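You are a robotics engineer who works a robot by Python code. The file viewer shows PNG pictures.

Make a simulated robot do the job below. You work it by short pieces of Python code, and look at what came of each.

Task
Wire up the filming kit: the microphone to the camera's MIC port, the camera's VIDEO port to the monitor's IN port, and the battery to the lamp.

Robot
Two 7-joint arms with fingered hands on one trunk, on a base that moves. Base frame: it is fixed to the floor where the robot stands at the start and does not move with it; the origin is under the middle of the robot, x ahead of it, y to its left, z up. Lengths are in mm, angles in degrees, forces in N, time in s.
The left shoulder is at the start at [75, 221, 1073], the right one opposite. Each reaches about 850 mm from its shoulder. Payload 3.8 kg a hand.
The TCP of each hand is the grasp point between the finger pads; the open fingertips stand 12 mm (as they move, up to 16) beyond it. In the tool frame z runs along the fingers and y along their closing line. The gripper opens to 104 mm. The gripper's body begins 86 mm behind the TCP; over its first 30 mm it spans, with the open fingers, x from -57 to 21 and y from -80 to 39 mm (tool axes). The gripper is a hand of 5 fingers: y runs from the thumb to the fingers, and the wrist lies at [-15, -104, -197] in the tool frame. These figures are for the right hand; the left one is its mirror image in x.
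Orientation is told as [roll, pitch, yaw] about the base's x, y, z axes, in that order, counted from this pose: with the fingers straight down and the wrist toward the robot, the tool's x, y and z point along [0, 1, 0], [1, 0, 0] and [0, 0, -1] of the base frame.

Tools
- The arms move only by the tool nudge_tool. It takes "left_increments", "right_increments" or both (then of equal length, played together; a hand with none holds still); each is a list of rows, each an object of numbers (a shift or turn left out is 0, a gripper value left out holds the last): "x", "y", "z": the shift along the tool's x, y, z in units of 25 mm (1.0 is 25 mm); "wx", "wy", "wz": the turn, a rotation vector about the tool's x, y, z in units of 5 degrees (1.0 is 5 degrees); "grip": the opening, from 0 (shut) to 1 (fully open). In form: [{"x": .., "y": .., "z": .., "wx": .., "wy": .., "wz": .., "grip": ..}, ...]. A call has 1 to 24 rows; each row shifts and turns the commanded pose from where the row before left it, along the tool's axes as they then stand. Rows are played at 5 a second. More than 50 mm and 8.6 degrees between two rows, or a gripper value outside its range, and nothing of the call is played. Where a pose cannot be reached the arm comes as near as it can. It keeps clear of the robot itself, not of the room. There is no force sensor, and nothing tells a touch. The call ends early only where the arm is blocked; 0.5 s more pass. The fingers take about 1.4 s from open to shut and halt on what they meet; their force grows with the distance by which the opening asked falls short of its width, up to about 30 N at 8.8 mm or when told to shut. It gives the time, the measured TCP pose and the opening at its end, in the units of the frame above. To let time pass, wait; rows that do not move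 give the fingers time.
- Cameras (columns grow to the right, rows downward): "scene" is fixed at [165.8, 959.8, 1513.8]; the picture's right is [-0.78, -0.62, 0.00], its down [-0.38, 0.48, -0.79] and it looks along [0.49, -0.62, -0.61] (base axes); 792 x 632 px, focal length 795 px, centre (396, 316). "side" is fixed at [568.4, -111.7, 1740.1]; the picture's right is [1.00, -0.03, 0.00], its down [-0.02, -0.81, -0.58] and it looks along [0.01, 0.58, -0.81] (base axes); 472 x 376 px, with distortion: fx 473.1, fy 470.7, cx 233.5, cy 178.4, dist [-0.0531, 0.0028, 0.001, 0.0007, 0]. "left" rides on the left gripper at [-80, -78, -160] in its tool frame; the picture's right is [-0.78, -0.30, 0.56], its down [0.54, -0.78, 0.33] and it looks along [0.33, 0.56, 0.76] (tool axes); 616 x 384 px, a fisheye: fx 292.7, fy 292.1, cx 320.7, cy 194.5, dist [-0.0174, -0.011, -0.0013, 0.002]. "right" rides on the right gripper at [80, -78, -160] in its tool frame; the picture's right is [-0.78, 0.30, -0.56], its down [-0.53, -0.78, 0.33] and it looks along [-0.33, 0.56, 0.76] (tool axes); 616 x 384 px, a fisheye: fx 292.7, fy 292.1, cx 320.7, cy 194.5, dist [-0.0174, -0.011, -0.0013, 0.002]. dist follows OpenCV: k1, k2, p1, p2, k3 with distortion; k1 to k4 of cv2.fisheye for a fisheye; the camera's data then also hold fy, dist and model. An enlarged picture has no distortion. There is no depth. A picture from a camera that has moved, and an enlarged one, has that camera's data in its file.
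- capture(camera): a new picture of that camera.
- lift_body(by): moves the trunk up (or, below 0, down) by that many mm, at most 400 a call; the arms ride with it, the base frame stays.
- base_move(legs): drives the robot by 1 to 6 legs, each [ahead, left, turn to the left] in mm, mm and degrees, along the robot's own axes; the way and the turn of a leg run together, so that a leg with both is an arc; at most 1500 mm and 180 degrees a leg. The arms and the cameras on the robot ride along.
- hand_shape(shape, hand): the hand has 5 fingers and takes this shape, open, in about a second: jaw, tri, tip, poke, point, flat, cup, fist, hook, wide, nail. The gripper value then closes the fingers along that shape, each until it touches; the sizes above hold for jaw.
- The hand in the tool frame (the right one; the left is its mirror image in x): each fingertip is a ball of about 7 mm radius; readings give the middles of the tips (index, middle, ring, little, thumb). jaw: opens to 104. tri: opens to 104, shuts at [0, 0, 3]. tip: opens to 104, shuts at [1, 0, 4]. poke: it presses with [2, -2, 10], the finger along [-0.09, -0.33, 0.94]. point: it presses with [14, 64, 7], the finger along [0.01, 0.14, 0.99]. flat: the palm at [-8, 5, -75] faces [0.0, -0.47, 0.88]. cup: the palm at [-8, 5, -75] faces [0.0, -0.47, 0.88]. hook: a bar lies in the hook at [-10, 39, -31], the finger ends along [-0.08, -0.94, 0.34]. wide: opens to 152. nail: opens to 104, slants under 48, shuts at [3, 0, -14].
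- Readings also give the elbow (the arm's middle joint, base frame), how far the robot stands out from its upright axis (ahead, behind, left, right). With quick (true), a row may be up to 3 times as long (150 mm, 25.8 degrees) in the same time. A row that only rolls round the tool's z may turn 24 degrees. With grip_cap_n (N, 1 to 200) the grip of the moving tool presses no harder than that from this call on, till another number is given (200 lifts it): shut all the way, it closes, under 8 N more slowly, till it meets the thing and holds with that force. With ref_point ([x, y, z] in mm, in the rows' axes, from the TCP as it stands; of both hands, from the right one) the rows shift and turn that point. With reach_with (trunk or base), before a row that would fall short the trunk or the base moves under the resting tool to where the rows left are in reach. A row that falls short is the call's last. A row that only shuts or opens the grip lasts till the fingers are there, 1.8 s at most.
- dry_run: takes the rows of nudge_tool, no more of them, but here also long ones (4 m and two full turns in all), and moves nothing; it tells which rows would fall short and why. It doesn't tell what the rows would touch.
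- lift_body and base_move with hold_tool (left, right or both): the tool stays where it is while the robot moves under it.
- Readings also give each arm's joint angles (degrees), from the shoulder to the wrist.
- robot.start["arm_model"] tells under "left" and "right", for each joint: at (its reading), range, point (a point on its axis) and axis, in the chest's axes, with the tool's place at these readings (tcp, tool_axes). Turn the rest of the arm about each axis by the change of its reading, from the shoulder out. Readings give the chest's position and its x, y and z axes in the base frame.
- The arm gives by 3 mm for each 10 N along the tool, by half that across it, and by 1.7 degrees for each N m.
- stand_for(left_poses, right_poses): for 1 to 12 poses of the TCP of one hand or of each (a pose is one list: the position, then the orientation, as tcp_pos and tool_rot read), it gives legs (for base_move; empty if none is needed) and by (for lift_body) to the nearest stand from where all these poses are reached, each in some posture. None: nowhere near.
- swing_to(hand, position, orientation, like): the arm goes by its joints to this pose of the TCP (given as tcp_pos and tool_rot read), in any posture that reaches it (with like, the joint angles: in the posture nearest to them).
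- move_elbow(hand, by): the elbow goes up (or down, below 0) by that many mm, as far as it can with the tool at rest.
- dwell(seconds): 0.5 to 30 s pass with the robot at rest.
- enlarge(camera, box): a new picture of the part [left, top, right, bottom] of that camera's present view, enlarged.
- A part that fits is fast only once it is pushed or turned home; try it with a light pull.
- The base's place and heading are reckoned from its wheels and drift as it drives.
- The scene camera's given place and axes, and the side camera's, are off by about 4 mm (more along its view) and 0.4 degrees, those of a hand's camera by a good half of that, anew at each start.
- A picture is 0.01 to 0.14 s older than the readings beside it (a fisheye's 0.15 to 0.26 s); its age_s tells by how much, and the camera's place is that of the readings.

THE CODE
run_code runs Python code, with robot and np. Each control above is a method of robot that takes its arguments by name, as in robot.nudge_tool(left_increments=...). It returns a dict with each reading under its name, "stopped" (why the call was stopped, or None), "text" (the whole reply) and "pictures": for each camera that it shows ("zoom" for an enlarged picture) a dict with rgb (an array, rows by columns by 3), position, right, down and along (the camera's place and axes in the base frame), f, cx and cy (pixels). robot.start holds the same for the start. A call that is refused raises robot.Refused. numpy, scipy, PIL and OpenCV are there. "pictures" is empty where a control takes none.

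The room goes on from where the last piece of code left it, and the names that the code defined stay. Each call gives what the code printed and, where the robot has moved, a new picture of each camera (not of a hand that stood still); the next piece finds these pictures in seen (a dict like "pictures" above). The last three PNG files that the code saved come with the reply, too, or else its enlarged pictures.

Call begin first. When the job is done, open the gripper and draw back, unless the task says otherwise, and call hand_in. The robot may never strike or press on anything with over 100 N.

Request:
begin()

```text
The code runs in /workdir/runs/start0.
clock: 0.0
left_tcp_pos: [327.3, 446.8, 1148.4]
left_tool_rot: [-0.1, 0.0, 0.0]
left_finger_gap: 103.6
left_shape: jaw
left_fingertips: [[-6.7, 57.8, 3.4], [11.2, 59.3, 5.2], [27.6, 59.6, 0.5], [43.0, 56.6, -19.2], [-0.1, -59.1, 2.1]]
left_joint angles: [-6.9, 81.1, 82.8, 113.1, 95.8, -115.2, 15.8]
left_elbow: [71.4, 515.2, 1057.4]
right_tcp_pos: [461.6, 27.1, 1165.4]
right_tool_rot: [-0.1, 0.0, 0.0]
right_finger_gap: 103.8
right_shape: jaw
right_fingertips: [[6.3, 58.0, 3.5], [-11.1, 58.4, 3.5], [-28.1, 58.5, 0.2], [-43.1, 57.4, -19.2], [0.5, -58.5, 2.5]]
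right_joint angles: [123.7, 14.0, -61.3, 94.0, -105.8, 114.8, -107.5]
right_elbow: [341.9, -265.9, 1185.6]
trunk travel left (down, up): [-159.0, 297.0]
robot x, y, heading: [-1.1, -2.3, 0.2]
stands out: [538.0, 316.0, 573.0, 337.0]
chest position: [36.3, 0.5, 1081.6]
chest axes: [[0.9733, 0.0, -0.2294], [0.0, 1.0, -0.0001], [0.2294, 0.0001, 0.9733]]
at 0 s; pictures: scene, right, left, side
```

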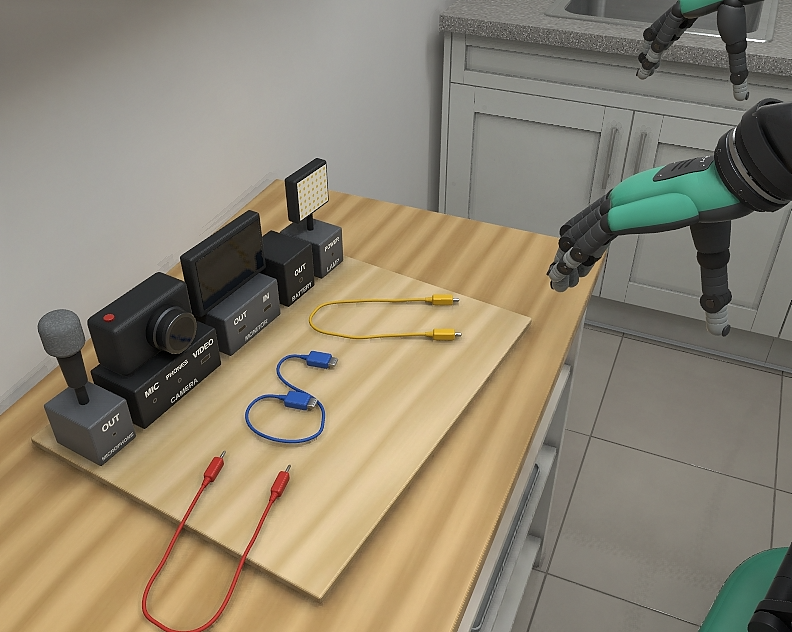

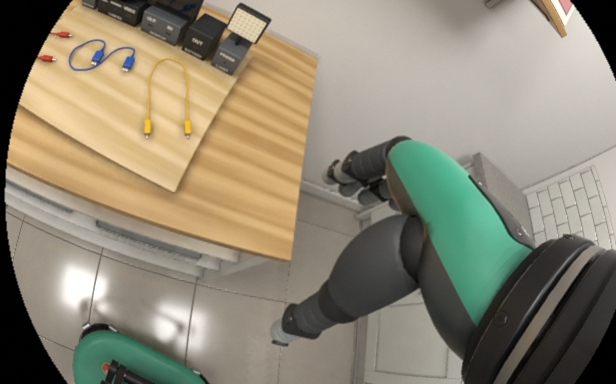

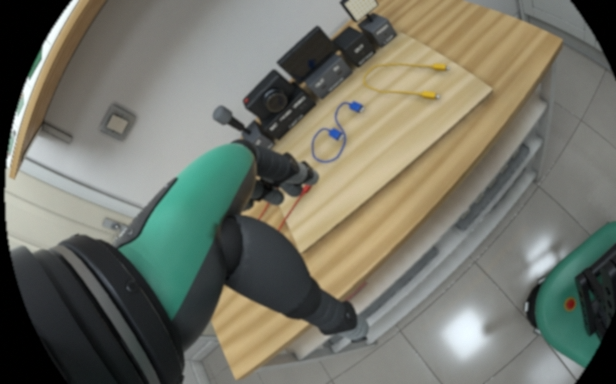

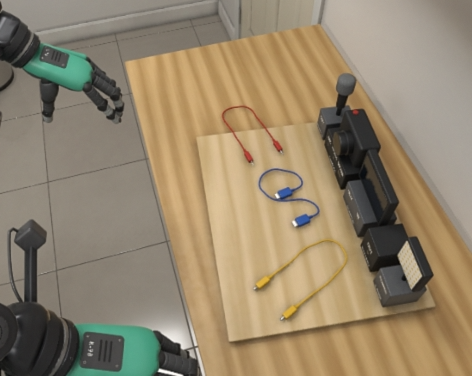

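```python
import json
print(robot.start.keys())
for k,v in robot.start['pictures'].items():
    print(k,{a:(b if a!='rgb' else b.shape) for a,b in v.items()})
print(robot.start['arm_model'])
from PIL import Image
def save(p,name):
    Image.fromarray(p['rgb']).save(name)
Z={}
for n,b in dict(a=[30,330,230,490],b=[180,220,380,380],c=[190,330,390,520]).items():
    r=robot.enlarge(camera='scene',box=b)
    Z[n]=r['pictures']['zoom']
    print({a:(b if a!='rgb' else b.shape) for a,b in Z[n].items()})
```

```text
dict_keys(['stopped', 'text', 'clock', 'left_tcp_pos', 'left_tool_rot', 'left_finger_gap', 'left_shape', 'left_fingertips', 'left_joint angles', 'left_elbow', 'right_tcp_pos', 'right_tool_rot', 'right_finger_gap', 'right_shape', 'right_fingertips', 'right_joint angles', 'right_elbow', 'trunk travel left (down, up)', 'robot x, y, heading', 'stands out', 'chest position', 'chest axes', 'pictures', 'arm_model'])
scene {'position': array([ 165.8,  959.8, 1513.8]), 'right': array([-0.7828, -0.6223,  0.    ]), 'down': array([-0.379 ,  0.4767, -0.7931]), 'along': array([ 0.4936, -0.6209, -0.609 ]), 'f': 794.8, 'cx': 396.0, 'cy': 316.0, 'age_s': 0.043, 'rgb': (632, 792, 3)}
right {'position': array([ 386.1,  108. , 1322.9]), 'right': array([ 0.2959, -0.7761,  0.5568]), 'down': array([-0.777 , -0.5346, -0.3322]), 'along': array([ 0.5556, -0.3344, -0.7613]), 'f': 292.7, 'cx': 320.7, 'cy': 194.5, 'fy': 292.1, 'dist': array([-0.0174, -0.011 , -0.0013,  0.002 ]), 'model': 'fisheye', 'age_s': 0.155, 'rgb': (384, 616, 3)}
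left {'position': array([ 247.2,  366.6, 1306.7]), 'right': array([-0.2969, -0.7757, -0.557 ]), 'down': array([-0.7754,  0.5363, -0.3334]), 'along': array([ 0.5574,  0.3329, -0.7607]), 'f': 292.7, 'cx': 320.7, 'cy': 194.5, 'fy': 292.1, 'dist': array([-0.0174, -0.011 , -0.0013,  0.002 ]), 'model': 'fisheye', 'age_s': 0.194, 'rgb': (384, 616, 3)}
side {'position': array([ 568.4, -111.7, 1740.1]), 'right': array([ 0.9997, -0.0257,  0.    ]), 'down': array([-0.0209, -0.8132, -0.5816]), 'along': array([ 0.0149,  0.5814, -0.8135]), 'f': 473.1, 'cx': 233.5, 'cy': 178.4, 'fy': 470.7, 'dist': array([-0.0531,  0.0028,  0.001 ,  0.0007,  0.    ]), 'model': 'radial', 'age_s': 0.019, 'rgb': (376, 472, 3)}
{'left': {'at': [-6.87, 81.11, 82.79, 113.09, 95.75, -115.17, 15.79], 'range': [[-66.0, 170.0], [-23.0, 147.0], [-147.0, 147.0], [2.0, 144.0], [-164.0, 164.0], [-115.0, 115.0], [-172.0, 172.0]], 'point': [[39.7, 151.9, 0.2], [39.7, 221.0, 0.2], [38.1, 307.5, -13.2], [41.4, 514.0, -16.2], [67.8, 516.8, 89.6], [119.0, 461.8, 299.6], [161.3, 461.7, 264.4]], 'axis': [[0.0, -1.0, -0.0001], [0.9928, 0.0, -0.1194], [0.0185, -0.988, 0.1533], [0.9702, -0.0193, -0.2415], [-0.2295, 0.2467, -0.9415], [-0.1746, -0.9621, -0.2095], [-0.7691, 0.0004, 0.6392]], 'slides': [False, False, False, False, False, False, False], 'tcp': [265.9, 446.7, 131.6], 'tool_axes': [[0.0007, 1.0, 0.0003], [0.9733, -0.0008, 0.2295], [0.2295, 0.0001, -0.9733]]}, 'right': {'at': [123.74, 13.97, -61.26, 94.0, -105.77, 114.78, -107.54], 'range': [[-66.0, 170.0], [-23.0, 147.0], [-147.0, 147.0], [2.0, 144.0], [-164.0, 164.0], [-115.0, 115.0], [-172.0, 172.0]], 'point': [[39.7, -152.2, 0.2], [39.7, -221.2, 0.2], [110.4, -242.4, 47.4], [272.6, -266.6, 172.9], [280.8, -181.1, 240.1], [247.9, 11.9, 346.9], [290.2, 12.0, 311.7]],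 'axis': [[0.0, -1.0, -0.0001], [0.5556, 0.0001, -0.8315], [0.8069, -0.2415, 0.5391], [-0.5836, -0.4668, 0.6645], [-0.1473, 0.8656, 0.4787], [-0.6098, 0.3015, -0.7329], [0.7688, 0.0003, -0.6395]], 'slides': [False, False, False, False, False, False, False], 'tcp': [394.8, 27.0, 178.8], 'tool_axes': [[-0.0001, 1.0, 0.0003], [0.9734, 0.0001, 0.2291], [0.2291, 0.0003, -0.9734]]}}
{'position': array([ 165.8,  959.8, 1513.8]), 'right': array([-0.7828, -0.6223,  0.    ]), 'down': array([-0.379 ,  0.4767, -0.7931]), 'along': array([ 0.4936, -0.6209, -0.609 ]), 'f': 3139.6, 'cx': 1446.7, 'cy': -55.3, 'age_s': 0.043, 'rgb': (632, 792, 3)}
{'position': array([ 165.8,  959.8, 1513.8]), 'right': array([-0.7828, -0.6223,  0.    ]), 'down': array([-0.379 ,  0.4767, -0.7931]), 'along': array([ 0.4936, -0.6209, -0.609 ]), 'f': 3139.6, 'cx': 854.2, 'cy': 379.2, 'age_s': 0.043, 'rgb': (632, 792, 3)}
{'position': array([ 165.8,  959.8, 1513.8]), 'right': array([-0.7828, -0.6223,  0.    ]), 'down': array([-0.379 ,  0.4767, -0.7931]), 'along': array([ 0.4936, -0.6209, -0.609 ]), 'f': 2643.9, 'cx': 748.6, 'cy': -46.6, 'age_s': 0.043, 'rgb': (632, 792, 3)}
at 0 s; pictures: 002_zoom.png, 003_zoom.png, 004_zoom.png
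```

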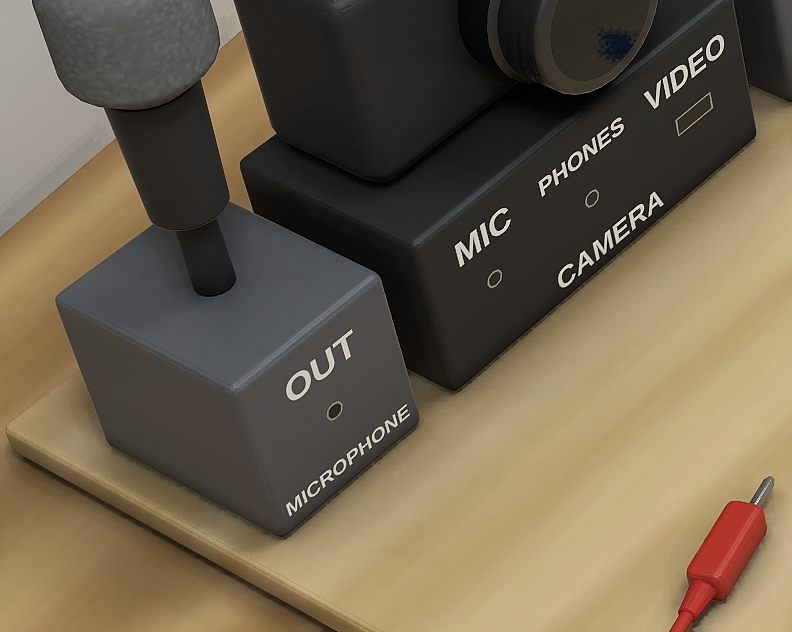

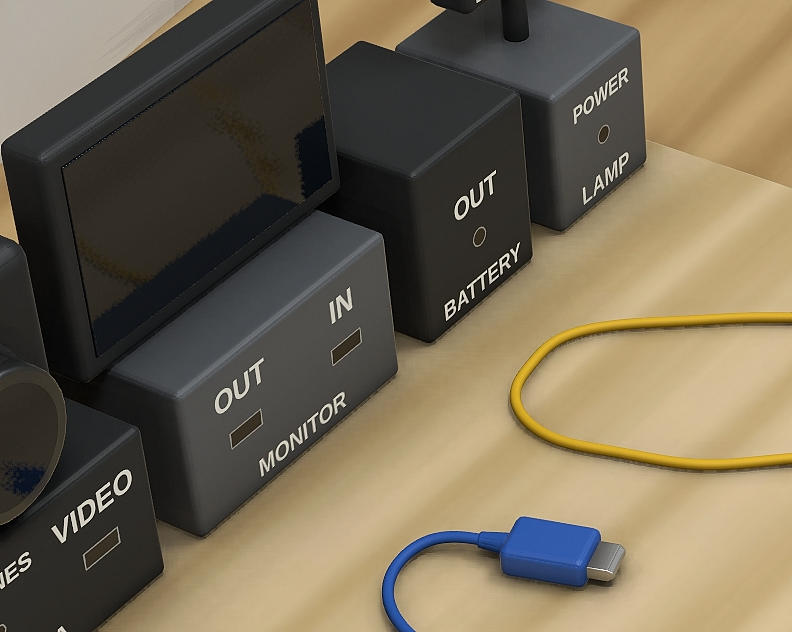

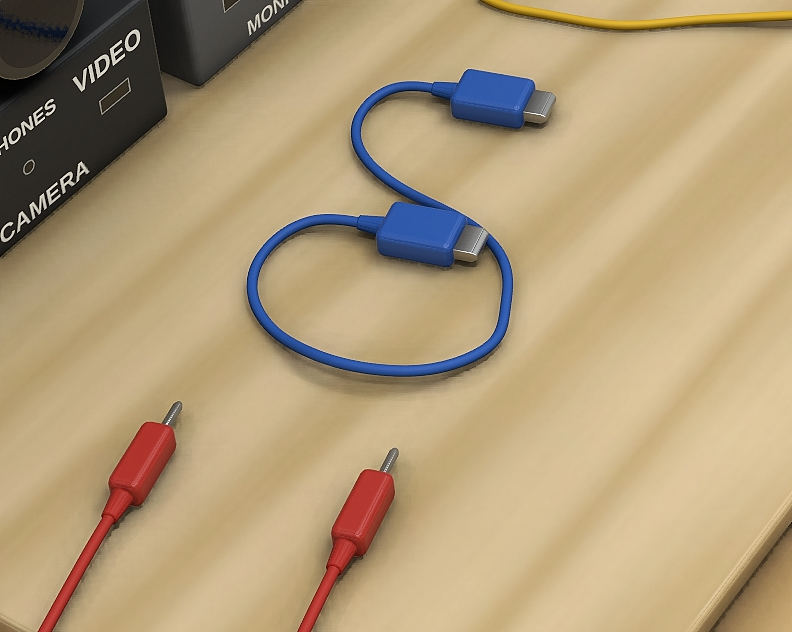

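```python
for n,b in dict(d=[400,270,490,360],e=[270,340,350,420],f=[190,295,290,375]).items():
    r=robot.enlarge(camera='scene',box=b)
    Z[n]=r['pictures']['zoom']
```

```text
at 0 s; pictures: 005_zoom.png, 006_zoom.png, 007_zoom.png
```

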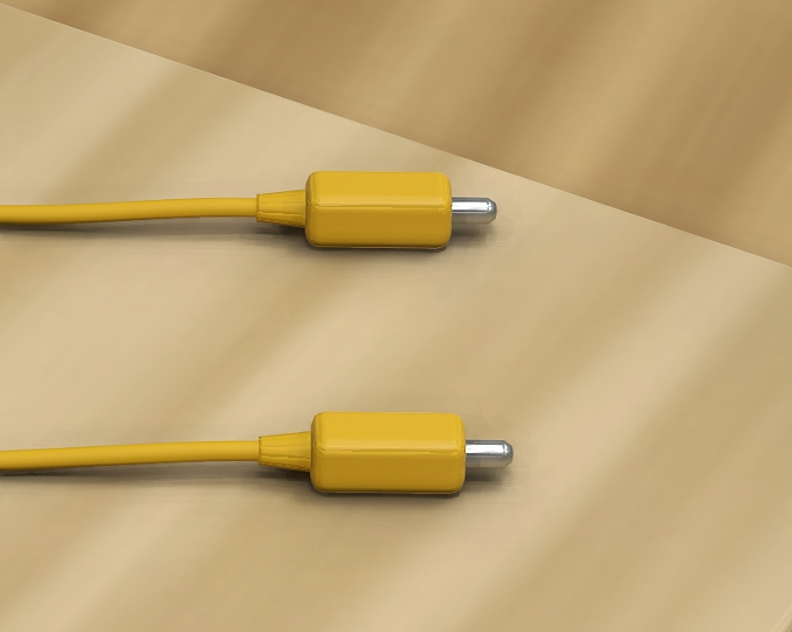

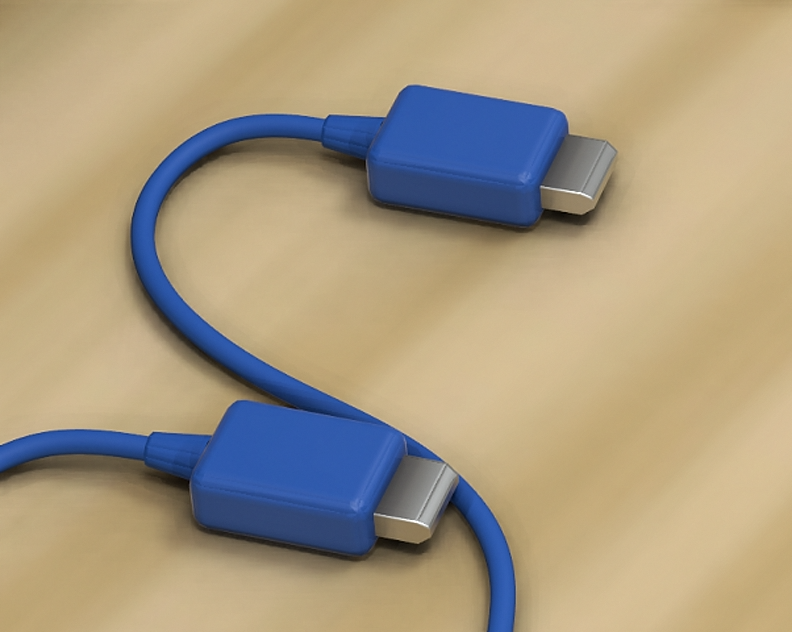

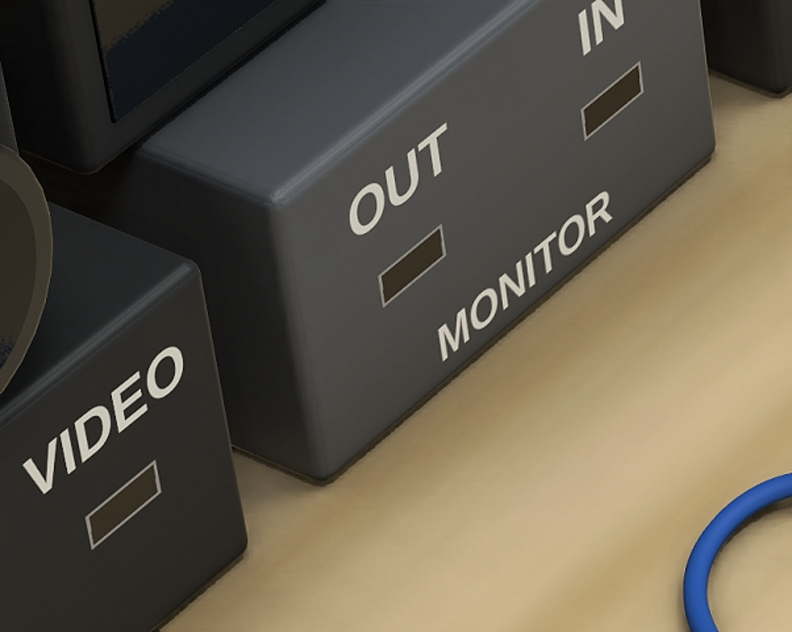

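```python
for n,b in dict(sa=[205,90,365,220],sb=[230,160,390,290],sc=[215,220,455,350]).items():
    r=robot.enlarge(camera='side',box=b)
    Z[n]=r['pictures']['zoom']
    print({a:(b if a!='rgb' else b.shape) for a,b in Z[n].items()})
```

```text
{'position': array([ 568.4, -111.7, 1740.1]), 'right': array([ 0.9997, -0.0257,  0.    ]), 'down': array([-0.0209, -0.8132, -0.5816]), 'along': array([ 0.0149,  0.5814, -0.8135]), 'f': 1355.4, 'cx': 87.5, 'cy': 256.1, 'age_s': 0.019, 'rgb': (376, 472, 3)}
{'position': array([ 568.4, -111.7, 1740.1]), 'right': array([ 0.9997, -0.0257,  0.    ]), 'down': array([-0.0209, -0.8132, -0.5816]), 'along': array([ 0.0149,  0.5814, -0.8135]), 'f': 1351.9, 'cx': 15.6, 'cy': 53.2, 'age_s': 0.019, 'rgb': (376, 472, 3)}
{'position': array([ 568.4, -111.7, 1740.1]), 'right': array([ 0.9997, -0.0257,  0.    ]), 'down': array([-0.0209, -0.8132, -0.5816]), 'along': array([ 0.0149,  0.5814, -0.8135]), 'f': 915.1, 'cx': 36.0, 'cy': -18.5, 'age_s': 0.019, 'rgb': (376, 472, 3)}
at 0 s; pictures: 008_zoom.png, 009_zoom.png, 010_zoom.png
```

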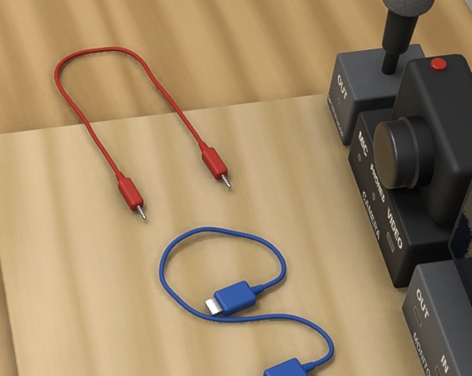

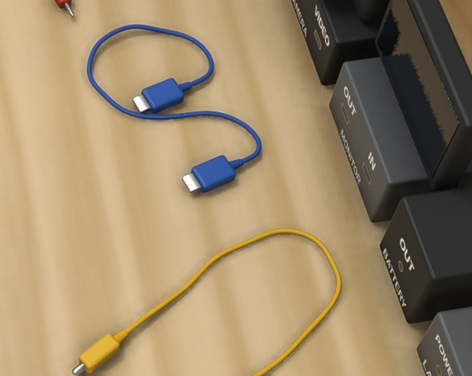

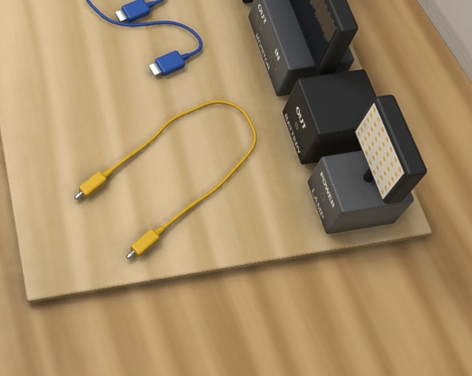

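```python
import cv2
from scipy.spatial.transform import Rotation as Rot
np.set_printoptions(precision=2,suppress=True,linewidth=160)
def ray(p,uv):
    u,v=uv
    fy=p.get('fy',p['f'])
    if 'model' in p and 'dist' in p:
        K=np.array([[p['f'],0,p['cx']],[0,fy,p['cy']],[0,0,1.]])
        if p['model']=='fisheye':
            x=(u-p['cx'])/p['f'];y=(v-p['cy'])/fy
            td=np.hypot(x,y);k=p['dist'];t=td
            for _ in range(20):
                t=td/(1+k[0]*t**2+k[1]*t**4+k[2]*t**6+k[3]*t**8)
            s=np.sin(t)/max(td,1e-9)
            d=x*s*p['right']+y*s*p['down']+np.cos(t)*p['along']
            return np.array(p['position'],float),d/np.linalg.norm(d)
        x,y=cv2.undistortPoints(np.array([[[u,v]]],float),K,np.array(p['dist']))[0,0]
    else:
        x=(u-p['cx'])/p['f'];y=(v-p['cy'])/fy
    d=x*p['right']+y*p['down']+p['along']
    return np.array(p['position'],float),d/np.linalg.norm(d)
def proj(p,X):
    d=np.array(X,float)-p['position']
    x,y,z=d@p['right'],d@p['down'],d@p['along']
    fy=p.get('fy',p['f'])
    if p.get('model')=='fisheye':
        r=np.hypot(x,y);t=np.arctan2(r,z);k=p['dist']
        td=t*(1+k[0]*t**2+k[1]*t**4+k[2]*t**6+k[3]*t**8)
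        return np.array([p['cx']+p['f']*td*x/r,p['cy']+fy*td*y/r])
    x/=z;y/=z
    if p.get('model')=='radial':
        k=p['dist'];r2=x*x+y*y;s=1+k[0]*r2+k[1]*r2*r2+k[4]*r2**3
        x,y=x*s+2*k[2]*x*y+k[3]*(r2+2*x*x),y*s+k[2]*(r2+2*y*y)+2*k[3]*x*y
    return np.array([p['cx']+p['f']*x,p['cy']+fy*y])
def tri(*obs):
    A=np.zeros((3,3));b=np.zeros(3);rs=[]
    for p,uv in obs:
        o,d=ray(p,uv);M=np.eye(3)-np.outer(d,d);A+=M;b+=M@o;rs.append((o,M))
    X=np.linalg.solve(A,b)
    return X,np.array([np.linalg.norm(M@(X-o)) for o,M in rs])
def onz(p,uv,z):
    o,d=ray(p,uv);return o+d*(z-o[2])/d[2]
S=robot.start['pictures']
print('redA',tri((Z['c'],(180,403)),(Z['sa'],(229,187))))
print('redB',tri((Z['c'],(395,449)),(Z['sa'],(146,219))))
print('y1',tri((Z['d'],(496,209)),(Z['sc'],(128,257))))
print('y2',tri((Z['d'],(513,452)),(Z['sc'],(76,199))))
print('b1',tri((Z['e'],(605,175)),(Z['sb'],(188,185))))
print('b2',tri((Z['e'],(445,500)),(Z['sb'],(138,104))))
print('corner near right',tri((S['scene'],(531,318)),(Z['sc'],(28,300))))
print('corner near left',tri((S['scene'],(320,598)),(S['side'],(196,137))))
print('mic out',tri((Z['a'],(335,411)),(Z['sa'],(340,101))))
print('mic',tri((Z['a'],(494,279)),(Z['sa'],(360,158))))
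print('phones',tri((Z['a'],(591,198)),(Z['sa'],(374,196))))
print('video',tri((Z['a'],(694,114)),(Z['sa'],(390,243))))
print('mon out',tri((Z['b'],(246,429)),(Z['sb'],(346,113))))
print('mon in',tri((Z['b'],(346,346)),(Z['sb'],(367,174))))
print('bat',tri((Z['b'],(479,236)),(Z['sb'],(401,266))))
print('lamp',tri((Z['b'],(603,133)),(Z['sc'],(322,197))))
```

```text
redA (array([704.47, 595.16, 845.31]), array([1.48, 1.48]))
redB (array([633.04, 564.01, 844.49]), array([1.35, 1.35]))
y1 (array([665.23, 190.33, 842.9 ]), array([2.38, 2.38]))
y2 (array([617.32, 252.45, 842.49]), array([1.82, 1.82]))
b1 (array([710.89, 400.81, 843.65]), array([2.31, 2.31]))
b2 (array([678.16, 474.18, 845.38]), array([2.58, 2.58]))
corner near right (array([566.48, 153.96, 834.85]), array([1., 1.]))
corner near left (array([494.51, 662.56, 839.16]), array([0.11, 0.11]))
mic out (array([803.55, 667.39, 868.5 ]), array([2.64, 2.64]))
mic (array([812.28, 604.73, 867.67]), array([2.21, 2.21]))
phones (array([817.7 , 563.91, 868.16]), array([2.34, 2.34]))
video (array([824.01, 517.36, 867.11]), array([1.97, 1.97]))
mon out (array([834.46, 447.13, 867.13]), array([2.83, 2.83]))
mon in (array([841.73, 393.6 , 866.38]), array([2.3, 2.3]))
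bat (array([852.29, 317.34, 866.35]), array([2.59, 2.59]))
lamp (array([862.99, 238.41, 865.71]), array([2.11, 2.11]))
at 0 s; pictures: none, as the robot has not moved
```

```python
for sh in ['tri','nail','tip']:
    r=robot.hand_shape(shape=sh,hand='left')
    print(sh,'open',r['left_finger_gap'],r['left_fingertips'])
    for g in [0.3,0.11]:
        r=robot.nudge_tool(left_increments=[{'grip':g}])
        print(sh,g,r['left_finger_gap'],r['left_fingertips'])
    z=robot.enlarge(camera='scene',box=[530,130,792,340])
print(r['text'])
```

```text
tri open 101.8 [[-8.5, 58.4, 3.1], [8.4, 59.5, 3.7], [25.3, -6.0, -52.4], [37.1, -8.6, -56.2], [-0.1, -59.1, 2.1]]
tri 0.3 31.7 [[-9.5, 22.1, 3.4], [8.4, 22.1, 2.9], [26.1, -7.2, -55.0], [36.6, -7.7, -60.9], [0.0, -22.1, 1.7]]
tri 0.11 12.5 [[-7.9, 7.9, 1.4], [8.6, 9.4, 1.9], [25.7, -7.7, -57.7], [35.6, -7.7, -62.7], [-0.7, -5.0, -0.3]]
nail open 92.7 [[-1.0, 58.0, 2.5], [8.7, -4.0, -45.3], [24.2, -7.3, -54.8], [35.9, -8.4, -61.9], [-0.5, -57.8, 1.8]]
nail 0.3 31.1 [[-2.0, 21.8, -14.5], [9.0, -4.2, -46.2], [24.2, -7.3, -54.8], [35.9, -8.4, -61.9], [-2.0, -23.6, -15.5]]
nail 0.11 11.8 [[-2.5, 12.2, -14.1], [9.0, -4.2, -46.2], [24.2, -7.3, -54.8], [36.8, -7.4, -62.1], [-2.4, -13.2, -15.0]]
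tip open 98.5 [[0.1, 58.0, 1.6], [9.0, -4.2, -46.2], [24.2, -7.3, -54.8], [36.8, -7.4, -62.1], [-1.2, -58.3, 2.4]]
tip 0.3 30.9 [[-0.3, 22.5, 3.5], [9.0, -4.2, -46.2], [24.2, -7.3, -54.8], [36.1, -8.6, -62.6], [-0.5, -21.2, 3.0]]
tip 0.11 11.2 [[-0.2, 11.6, 4.6], [9.0, -4.2, -46.2], [24.3, -7.3, -55.8], [36.1, -8.6, -62.6], [0.1, -13.6, 2.8]]
clock: 12.9
left_tcp_pos: [327.3, 446.8, 1148.4]
left_tool_rot: [-0.1, 0.0, 0.0]
left_finger_gap: 11.2
left_shape: tip
left_fingertips: [[-0.2, 11.6, 4.6], [9.0, -4.2, -46.2], [24.3, -7.3, -55.8], [36.1, -8.6, -62.6], [0.1, -13.6, 2.8]]
left_joint angles: [-6.9, 81.1, 82.8, 113.1, 95.7, -115.2, 15.8]
left_elbow: [71.4, 515.2, 1057.4]
right_tcp_pos: [461.6, 27.1, 1165.4]
right_tool_rot: [-0.1, 0.0, 0.0]
right_finger_gap: 103.8
right_shape: jaw
right_fingertips: [[6.3, 58.0, 3.5], [-11.1, 58.4, 3.5], [-28.1, 58.5, 0.2], [-43.1, 57.4, -19.2], [0.5, -58.5, 2.5]]
right_joint angles: [123.7, 14.0, -61.3, 94.0, -105.8, 114.8, -107.5]
right_elbow: [341.9, -265.9, 1185.6]
left joints allow a turn about the tool's z of: [50.0, -20.0]
trunk travel left (down, up): [-159.0, 297.0]
robot x, y, heading: [-1.1, -2.3, 0.2]
stands out: [538.0, 316.0, 573.0, 337.0]
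chest position: [36.3, 0.5, 1081.6]
chest axes: [[0.9733, 0.0, -0.2294], [0.0, 1.0, -0.0001], [0.2294, 0.0001, 0.9733]]
at 13 s; pictures: scene, left, side, 014_zoom.png, 018_zoom.png, 022_zoom.png
```

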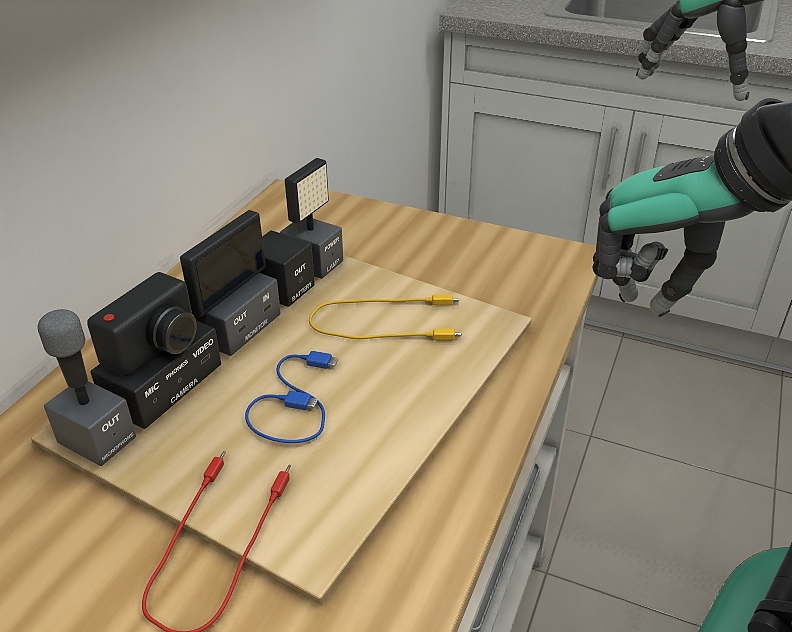

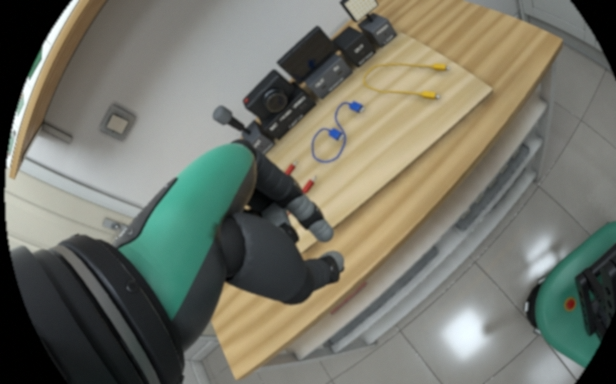

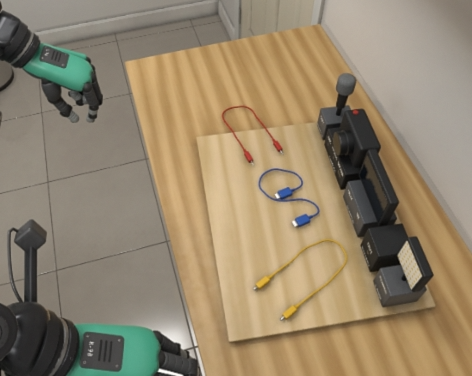

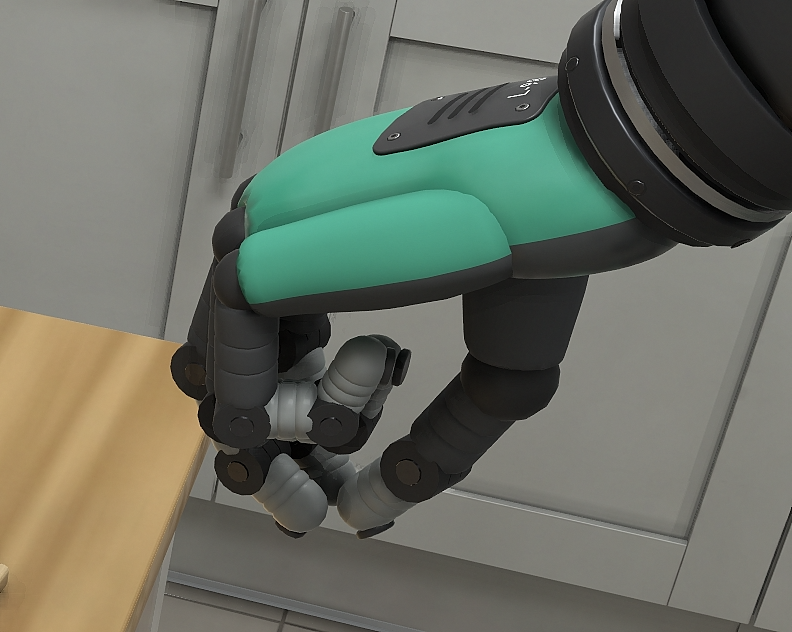

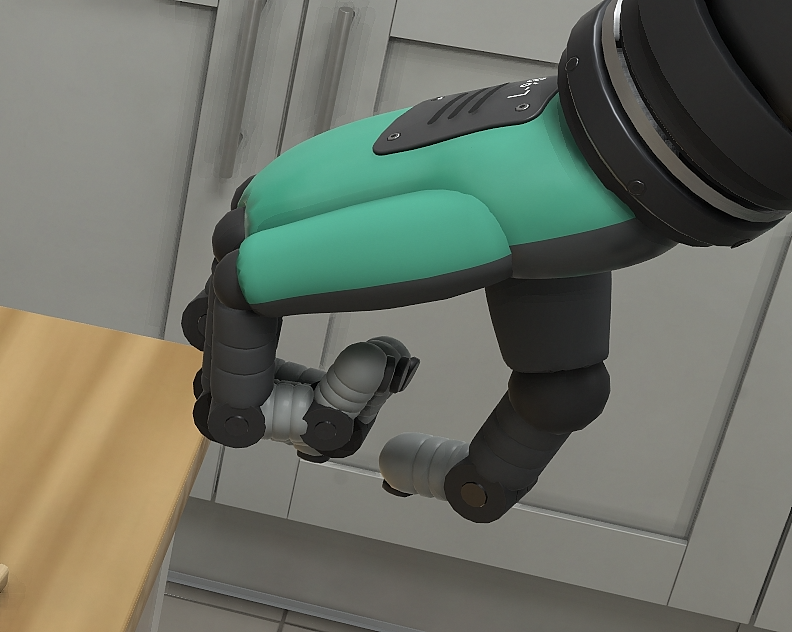

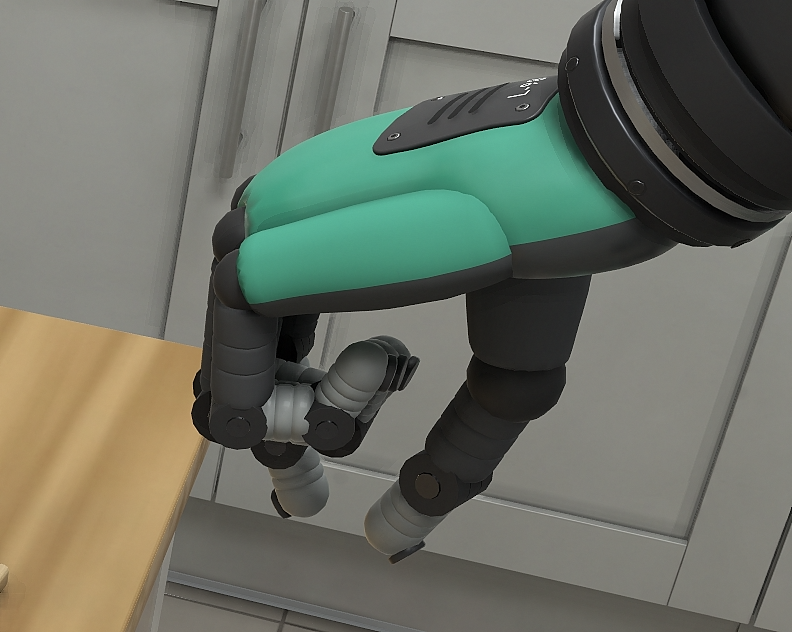

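```python
zb=837.
for n,uv in [('tbl front1',(127,62)),('tbl front2',(203,376)),('tbl back left',(322,25))]:
    print(n,onz(S['side'],uv,826))
for n,uv in [('tbl fr',(608,247)),('tbl f',(458,630)),('tbl br',(277,180))]:
    print(n,onz(S['scene'],uv,826))
print('lens front',tri((S['scene'],(180,333)),(Z['sa'],(383,156))))
print('mic head',tri((S['scene'],(60,325)),(S['side'],(346,82))))
print('red btn',tri((S['scene'],(108,317)),(Z['sa'],(438,64))))
print('monitor top R',tri((S['scene'],(258,212)),(S['side'],(386,207))))
print('lamp top R',tri((S['scene'],(325,160)),(S['side'],(423,279))))
# plug sizes
zt=zb+12
for n,p,uvs in [('y far top',Z['d'],[(308,172),(450,174),(450,208),(308,208)]),('y near top',Z['d'],[(313,413),(464,414),(464,452),(313,452)]),
  ('b far',Z['e'],[(405,84),(568,108),(538,185),(368,160)]),('b near',Z['e'],[(232,400),(408,432),(371,517),(190,485)]),
  ('rA',Z['c'],[(146,421),(174,429),(140,490),(108,480)]),('rB',Z['c'],[(366,468),(393,476),(361,545),(331,535)])]:
    P=np.array([onz(p,uv,zt) for uv in uvs])
    print(n,P.mean(0),[round(np.linalg.norm(P[i]-P[(i+1)%4]),1) for i in range(4)])
r=robot.enlarge(camera='scene',box=[185,440,305,510]);Z['r']=r['pictures']['zoom']
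r=robot.enlarge(camera='scene',box=[20,230,280,440]);Z['dev']=r['pictures']['zoom']
r=robot.enlarge(camera='side',box=[290,65,450,220]);Z['sdev']=r['pictures']['zoom']
```

```text
tbl front1 [286.01 968.06 826.  ]
tbl front2 [517.42  94.27 826.  ]
tbl back left [ 877.1  1127.69  826.  ]
tbl fr [570.35 -94.89 826.  ]
tbl f [376.69 601.02 826.  ]
tbl br [1147.68   74.35  826.  ]
lens front (array([812.39, 551.67, 935.26]), array([0.93, 0.93]))
mic head (array([ 839.74,  671.14, 1007.61]), array([1.37, 1.37]))
red btn (array([856.53, 610.07, 973.49]), array([1.83, 1.83]))
monitor top R (array([872.55, 357.32, 983.93]), array([3.74, 3.74]))
lamp top R (array([898.4 , 203.07, 993.12]), array([0.06, 0.06]))
y far top [680.29 206.54 849.  ] [np.float64(28.8), np.float64(11.6), np.float64(28.5), np.float64(12.3)]
y near top [633.01 268.94 849.  ] [np.float64(28.9), np.float64(11.6), np.float64(28.7), np.float64(11.9)]
b far [728.02 411.16 849.  ] [np.float64(27.9), np.float64(19.5), np.float64(28.6), np.float64(19.6)]
b near [696.2  483.54 849.  ] [np.float64(28.8), np.float64(19.2), np.float64(29.1), np.float64(19.5)]
rA [692.22 620.3  849.  ] [np.float64(10.6), np.float64(27.3), np.float64(12.0), np.float64(27.0)]
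rB [619.48 590.27 849.  ] [np.float64(9.9), np.float64(29.7), np.float64(10.9), np.float64(29.3)]
at 13 s; pictures: 024_zoom.png, 025_zoom.png, 026_zoom.png
```

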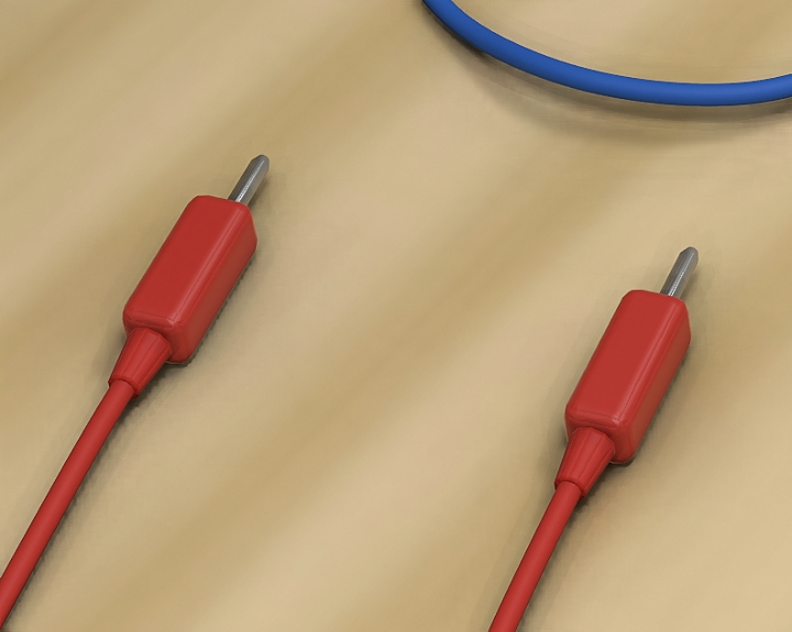

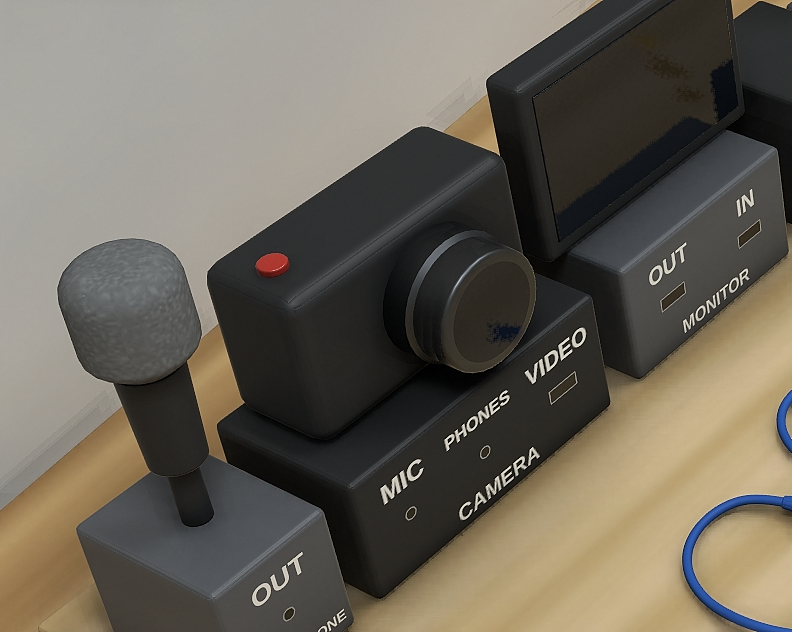

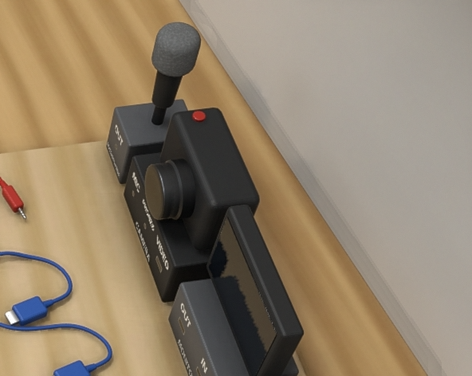

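```python
R0=np.array([[0,1,0],[1,0,0],[0,0,-1.]]).T
def rpy2R(rpy): return Rot.from_euler('xyz',rpy,degrees=True).as_matrix()@R0
def R2rpy(R): return Rot.from_matrix(R@R0.T).as_euler('xyz',degrees=True)
def hd(a): a=np.radians(a);return np.array([np.cos(a),np.sin(a),0])
UP=np.array([0,0,1.])
def Rplug(heading,lean,hand='left'):
    u=hd(heading);a=np.radians(lean)
    z=-np.cos(a)*UP+np.sin(a)*u
    f=np.cos(a)*u+np.sin(a)*UP
    x=-f if hand=='left' else f
    return np.array([x,np.cross(z,x),z]).T
def pose(p,R): return [float(a) for a in list(p)+list(R2rpy(R))]
ports=dict(micout=[803.55,667.39,868.5],mic=[812.28,604.73,867.67],video=[824.01,517.36,867.11],monin=[841.73,393.6,866.38],bat=[852.29,317.34,866.35],lamp=[862.99,238.41,865.71])
ports={k:np.array(v) for k,v in ports.items()}
u=hd(8)
L=25
ins={k:pose(v-u*12+UP*3,Rplug(8,L)) for k,v in ports.items()}
picks=dict(rA=pose([692,620,847],Rplug(-66,L)),rB=pose([619,590,847],Rplug(-66,L)),b1=pose([728,411,847],Rplug(-150,L)),b2=pose([696,483,847],Rplug(-150,L)),y1=pose([680,206,847],Rplug(-135,L)),y2=pose([633,269,847],Rplug(-135,L)))
for name,ps in [('red',[ins['micout'],ins['mic'],picks['rA'],picks['rB']]),('blue',[ins['video'],ins['monin'],picks['b1'],picks['b2']]),('yel',[ins['bat'],ins['lamp'],picks['y1'],picks['y2']]),('all',list(ins.values())+list(picks.values()))]:
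    r=robot.stand_for(left_poses=ps)
    print(name,r['text'])
```

```text
red legs: [[225.0, 75.0, 0.0]]
by: 0.0
blue legs: [[225.0, 75.0, 0.0]]
by: -100.0
yel legs: [[225.0, 0.0, 0.0]]
by: 0.0
all legs: [[150.0, 150.0, 0.0], [0.0, 0.0, -15.0]]
by: -100.0
at 13 s; pictures: scene, side
```

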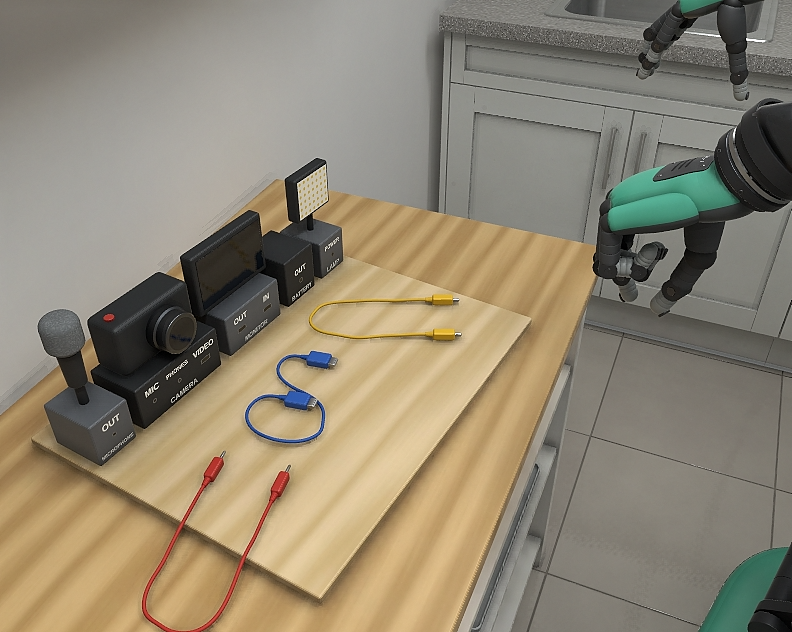

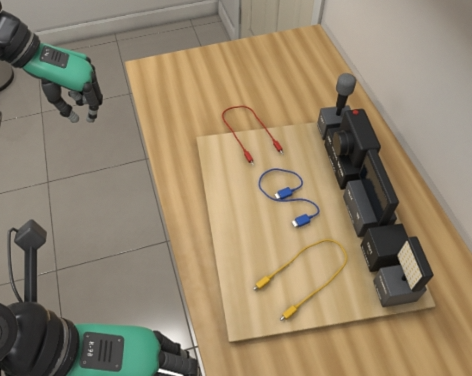

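```python
for uv in [(95,325),(130,340),(170,357),(205,378),(75,350)]:
    print([onz(S['right'],uv,z).round(0) for z in (100,250)])
for uv in [(528,300),(560,262),(610,225),(560,345)]:
    print([onz(S['left'],uv,z).round(0) for z in (100,250)])
AM=robot.start['arm_model']
def fk(hand,q,chest):
    m=AM[hand];R=np.eye(3);t=np.zeros(3);pts=[]
    for i in range(7):
        a=np.array(m['axis'][i]);a=a/np.linalg.norm(a);p=np.array(m['point'][i])
        pts.append(R@p+t)
        Ri=Rot.from_rotvec(a*np.radians(q[i]-m['at'][i])).as_matrix()
        t=R@(p-Ri@p)+t;R=R@Ri
    P=R@np.array(m['tcp'])+t;Rt=R@np.array(m['tool_axes']).T
    cp,cR=chest
    return cR@P+cp,cR@Rt,[cR@x+cp for x in pts]
def chest_of(r): return np.array(r['chest position']),np.array(r['chest axes']).T
from scipy.optimize import least_squares
def ik(hand,p,R,chest,q0,w=0.02,elb=None):
    rg=np.array(AM[hand]['range']);mid=rg.mean(1);half=(rg[:,1]-rg[:,0])/2
    def f(q):
        P,Rt,pts=fk(hand,q,chest)
        e=[*(P-p),*(Rot.from_matrix(Rt@R.T).as_rotvec()*300),*(((q-mid)/half)**3*1.0),*((q-q0)*w*0.1)]
        return np.array(e)
    s=least_squares(f,np.clip(q0,rg[:,0]+.1,rg[:,1]-.1),bounds=(rg[:,0],rg[:,1]),max_nfev=80)
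    return s.x,np.linalg.norm(s.fun[:6]),fk(hand,s.x,chest)[2][3]
ch0=chest_of(robot.start)
print(fk('left',robot.start['left_joint angles'],ch0)[0])
def chest_at(x,y,h,ch=ch0):
    Rz=Rot.from_euler('z',h,degrees=True).as_matrix()
    return Rz@ch[0]+np.array([x,y,0]),Rz@ch[1]
for stand in [(150,250,0),(130,300,15),(170,200,0)]:
    ch=chest_at(*stand);print(stand,'edge dist',522-np.dot(stand[:2],hd(15.3)[:2]))
    for k,v in {**ins,**picks}.items():
        q,e,el=ik('left',np.array(v[:3]),rpy2R(v[3:]),ch,np.array([50,40,30,60,90,-70,0.]))
        print(k,q.round(0),round(e,1),el.round(0))
```

```text
[array([174., 250., 100.]), array([200., 233., 250.])]
[array([199.,  98., 100.]), array([222.,  99., 250.])]
[array([215., -75., 100.]), array([236., -53., 250.])]
[array([ 191., -241.,  100.]), array([ 215., -198.,  250.])]
[array([ 25., 290., 100.]), array([ 70., 268., 250.])]
[array([173., 253., 100.]), array([183., 267., 250.])]
[array([226.,  66., 100.]), array([228., 103., 250.])]
[array([ 204., -221.,  100.]), array([ 210., -148.,  250.])]
[array([-71., 205., 100.]), array([-31., 225., 250.])]
[ 325.14  447.08 1148.44]
(150, 250, 0) edge dist 311.34812473998704
micout [ 54.   1.  11.  87. -42. -97.  79.] 0.0 [438. 484. 871.]
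mic [  54.   -2.    4.   86.  -44. -101.   85.] 0.0 [439. 465. 872.]
video [  57.   -6.   -6.   81.  -44. -106.   95.] 0.0 [446. 440. 882.]
monin [  68.   -9.  -24.   63.  -32. -113.  114.] 0.0 [474. 416. 927.]
bat [  84.  -11.  -50.   42.   -0. -112.  134.] 0.0 [498. 395. 998.]
lamp [100. -23. -90.  18.  46. -99. 144.] 22.2 [ 482.  330. 1058.]
rA [  5.  71.  10. 114.  61. -56.  55.] 0.0 [241. 749. 980.]
rB [-11.  53.  29. 131.  53. -69.  52.] 0.0 [182. 714. 913.]
b1 [ 77.  40. -55.  70. 106. -82. -30.] 0.0 [446. 643. 983.]
b2 [ 73.  52. -52.  75. 111. -84. -35.] 0.0 [406. 686. 988.]
y1 [ 72.  29. -59.  93.  79. -64.  15.] 0.0 [463. 590. 948.]
y2 [ 64.  42. -52. 109.  81. -65.  16.] 0.0 [416. 650. 939.]
(130, 300, 15) edge dist 317.44562061087436
micout [ 71.   0. -27.  60. -19. -99. 104.] 0.0 [401. 590. 940.]
mic [  75.   -4.  -34.   55.  -15. -102.  111.] 0.0 [412. 567. 955.]
video [  88.   -9.  -60.   41.   12. -101.  128.] 0.0 [ 432.  535. 1013.]
monin [100. -23. -90.  27.  44. -94. 140.] 33.1 [ 430.  463. 1057.]
bat [100. -23. -90.  36.  45. -95. 146.] 75.0 [ 430.  463. 1056.]
lamp [ 99. -23. -90.  42.  46. -94. 151.] 123.8 [ 430.  463. 1056.]
rA [ 50.  38. -29. 102.  43. -72.  50.] 0.0 [260. 740. 899.]
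rB [ 40.  47. -26. 121.  43. -74.  60.] 0.0 [205. 762. 899.]
b1 [ 91.  -1. -60.  26. 100. -85. -44.] 0.0 [ 431.  577. 1025.]
b2 [ 86.  16. -62.  47. 105. -86. -40.] 0.0 [ 401.  659. 1002.]
y1 [ 86.  -3. -74.  61.  90. -58.   4.] 0.0 [427. 564. 996.]
y2 [ 80.  13. -69.  84.  84. -62.  10.] 0.0 [397. 640. 966.]
(170, 200, 0) edge dist 305.2506288690997
micout [  63.   53.  -38.   89.   21. -102.  117.] 0.0 [405. 643. 966.]
mic [ 52.   1.   9.  90. -42. -99.  79.] 0.0 [449. 433. 862.]
video [  53.   -4.    0.   88.  -46. -104.   87.] 0.0 [453. 401. 866.]
monin [  59.   -9.  -14.   76.  -43. -111.  103.] 0.0 [470. 368. 892.]
bat [  68.  -10.  -27.   62.  -31. -115.  117.] 0.0 [492. 355. 929.]
lamp [  90.  -12.  -63.   38.   16. -111.  141.] 0.0 [ 520.  333. 1020.]
rA [ -2.  62.  24. 111.  64. -62.  41.] 0.0 [237. 685. 944.]
rB [-15.  47.  39. 128.  60. -70.  40.] 0.0 [178. 648. 899.]
b1 [ 74.  48. -53.  73. 109. -83. -33.] 0.0 [440. 622. 985.]
b2 [ 71.  58. -51.  76. 114. -86. -40.] 0.0 [401. 657. 995.]
y1 [ 67.  37. -53. 101.  81. -66.  13.] 0.0 [454. 579. 939.]
y2 [ 54.  49. -42. 114.  84. -68.  11.] 0.0 [397. 629. 932.]
at 13 s; pictures: none, as the robot has not moved
```

```python
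def ik(hand,p,R,chest,q0,w=0.02,elb=1020):
    rg=np.array(AM[hand]['range']);mid=rg.mean(1);half=(rg[:,1]-rg[:,0])/2
    def f(q):
        P,Rt,pts=fk(hand,q,chest)
        e=[*(P-p),*(Rot.from_matrix(Rt@R.T).as_rotvec()*300),*(((q-mid)/half)**3*1.0),*((q-q0)*w*0.1),0.05*max(0,elb-pts[3][2])]
        return np.array(e)
    s=least_squares(f,np.clip(q0,rg[:,0]+.1,rg[:,1]-.1),bounds=(rg[:,0],rg[:,1]),max_nfev=80)
    return s.x,np.linalg.norm(s.fun[:6]),fk(hand,s.x,chest)[2][3]
for stand in [(185,130,0),(200,80,0),(190,130,-10)]:
    ch=chest_at(*stand);print(stand,'edge dist',522-np.dot(stand[:2],hd(15.3)[:2]))
    for k,v in {**ins,**picks}.items():
        q,e,el=ik('left',np.array(v[:3]),rpy2R(v[3:]),ch,np.array([60,60,-50,80,40,-80,80.]))
        print(k,q.round(0),round(e,1),el.round(0))
```

```text
(185, 130, 0) edge dist 309.25338108980884
micout [ 80.  68. -65.  87.  38. -89. 122.] 0.0 [ 387.  613. 1032.]
mic [ 86.  64. -73.  90.  39. -94. 130.] 0.0 [ 410.  601. 1036.]
video [  95.   55.  -85.   92.   43. -100.  140.] 0.0 [ 451.  573. 1049.]
monin [ 105.   37.  -98.   86.   53. -104.  153.] 0.0 [ 512.  502. 1077.]
bat [ 108.   23. -102.   77.   59. -104.  158.] 0.0 [ 539.  439. 1090.]
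lamp [ 107.    8. -102.   63.   62. -105.  158.] 0.0 [ 553.  364. 1086.]
rA [ 69. 102. -70. 102.  99. -32.  30.] 0.0 [ 239.  643. 1100.]
rB [ 77. 116. -81. 119.  95. -28.  35.] 0.0 [ 172.  627. 1123.]
b1 [ 82.  58. -67.  71. 121. -83. -43.] 0.0 [ 432.  583. 1020.]
b2 [ 77.  65. -61.  70. 121. -89. -50.] 0.0 [ 399.  605. 1020.]
y1 [ 85.  56. -77. 107. 101. -52.   5.] 0.0 [ 439.  578. 1020.]
y2 [ 72.  71. -64. 117. 105. -54.  -1.] 0.0 [ 371.  618. 1020.]
(200, 80, 0) edge dist 307.9786723112105
micout [ 75.  72. -59.  84.  38. -84. 117.] 0.0 [ 382.  572. 1032.]
mic [ 81.  69. -66.  90.  38. -90. 124.] 0.0 [ 399.  565. 1034.]
video [ 90.  62. -78.  94.  41. -98. 135.] 0.0 [ 436.  545. 1042.]
monin [ 102.   46.  -94.   92.   49. -104.  149.] 0.0 [ 500.  490. 1067.]
bat [ 107.   33. -100.   86.   56. -104.  156.] 0.0 [ 535.  436. 1085.]
lamp [ 109.   19. -103.   75.   62. -105.  160.] 0.0 [ 560.  368. 1093.]
rA [ 79. 103. -80.  95. 110. -35.  15.] 0.0 [ 244.  593. 1092.]
rB [ 88. 117. -89. 112. 106. -33.  18.] 0.0 [ 171.  574. 1102.]
b1 [ 80.  61. -64.  68. 121. -87. -48.] 0.0 [ 430.  545. 1020.]
b2 [ 74.  67. -56.  64. 121. -94. -55.] 0.0 [ 404.  560. 1020.]
y1 [ 79.  64. -71. 110. 105. -54.  -1.] 0.0 [ 417.  553. 1020.]
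y2 [ 53.  77. -44. 118. 109. -58.  -9.] 0.0 [ 346.  581. 1020.]
(190, 130, -10) edge dist 304.43059399751985
micout [ 56.  88. -46.  95.  45. -85. 127.] 0.0 [ 388.  616. 1064.]
mic [ 61.  81. -48. 100.  41. -94. 131.] 0.0 [ 412.  606. 1043.]
video [  87.   73.  -76.  103.   43. -102.  141.] 0.0 [ 458.  583. 1047.]
monin [ 104.   55.  -96.   98.   52. -107.  156.] 0.0 [ 530.  520. 1073.]
bat [ 110.   41. -104.   91.   60. -107.  163.] 0.0 [ 567.  461. 1093.]
lamp [ 112.   26. -108.   79.   67. -106.  167.] 0.0 [ 589.  387. 1106.]
rA [ 88. 118. -90. 106. 104. -32.  23.] 0.0 [ 242.  621. 1103.]
rB [ 37. 138. -73. 122.  37.  13. 108.] 0.0 [ 270.  560. 1258.]
b1 [ 59.  75. -44.  82. 122. -82. -42.] 0.0 [ 433.  592. 1020.]
b2 [ 32.  79. -16.  79. 122. -88. -49.] 0.0 [ 399.  607. 1020.]
y1 [ 67.  73. -59. 117. 100. -51.   8.] 0.0 [ 446.  585. 1020.]
y2 [ 55.  91. -52. 125. 113. -45.  -5.] 0.0 [ 377.  619. 1072.]
at 13 s; pictures: none, as the robot has not moved
```

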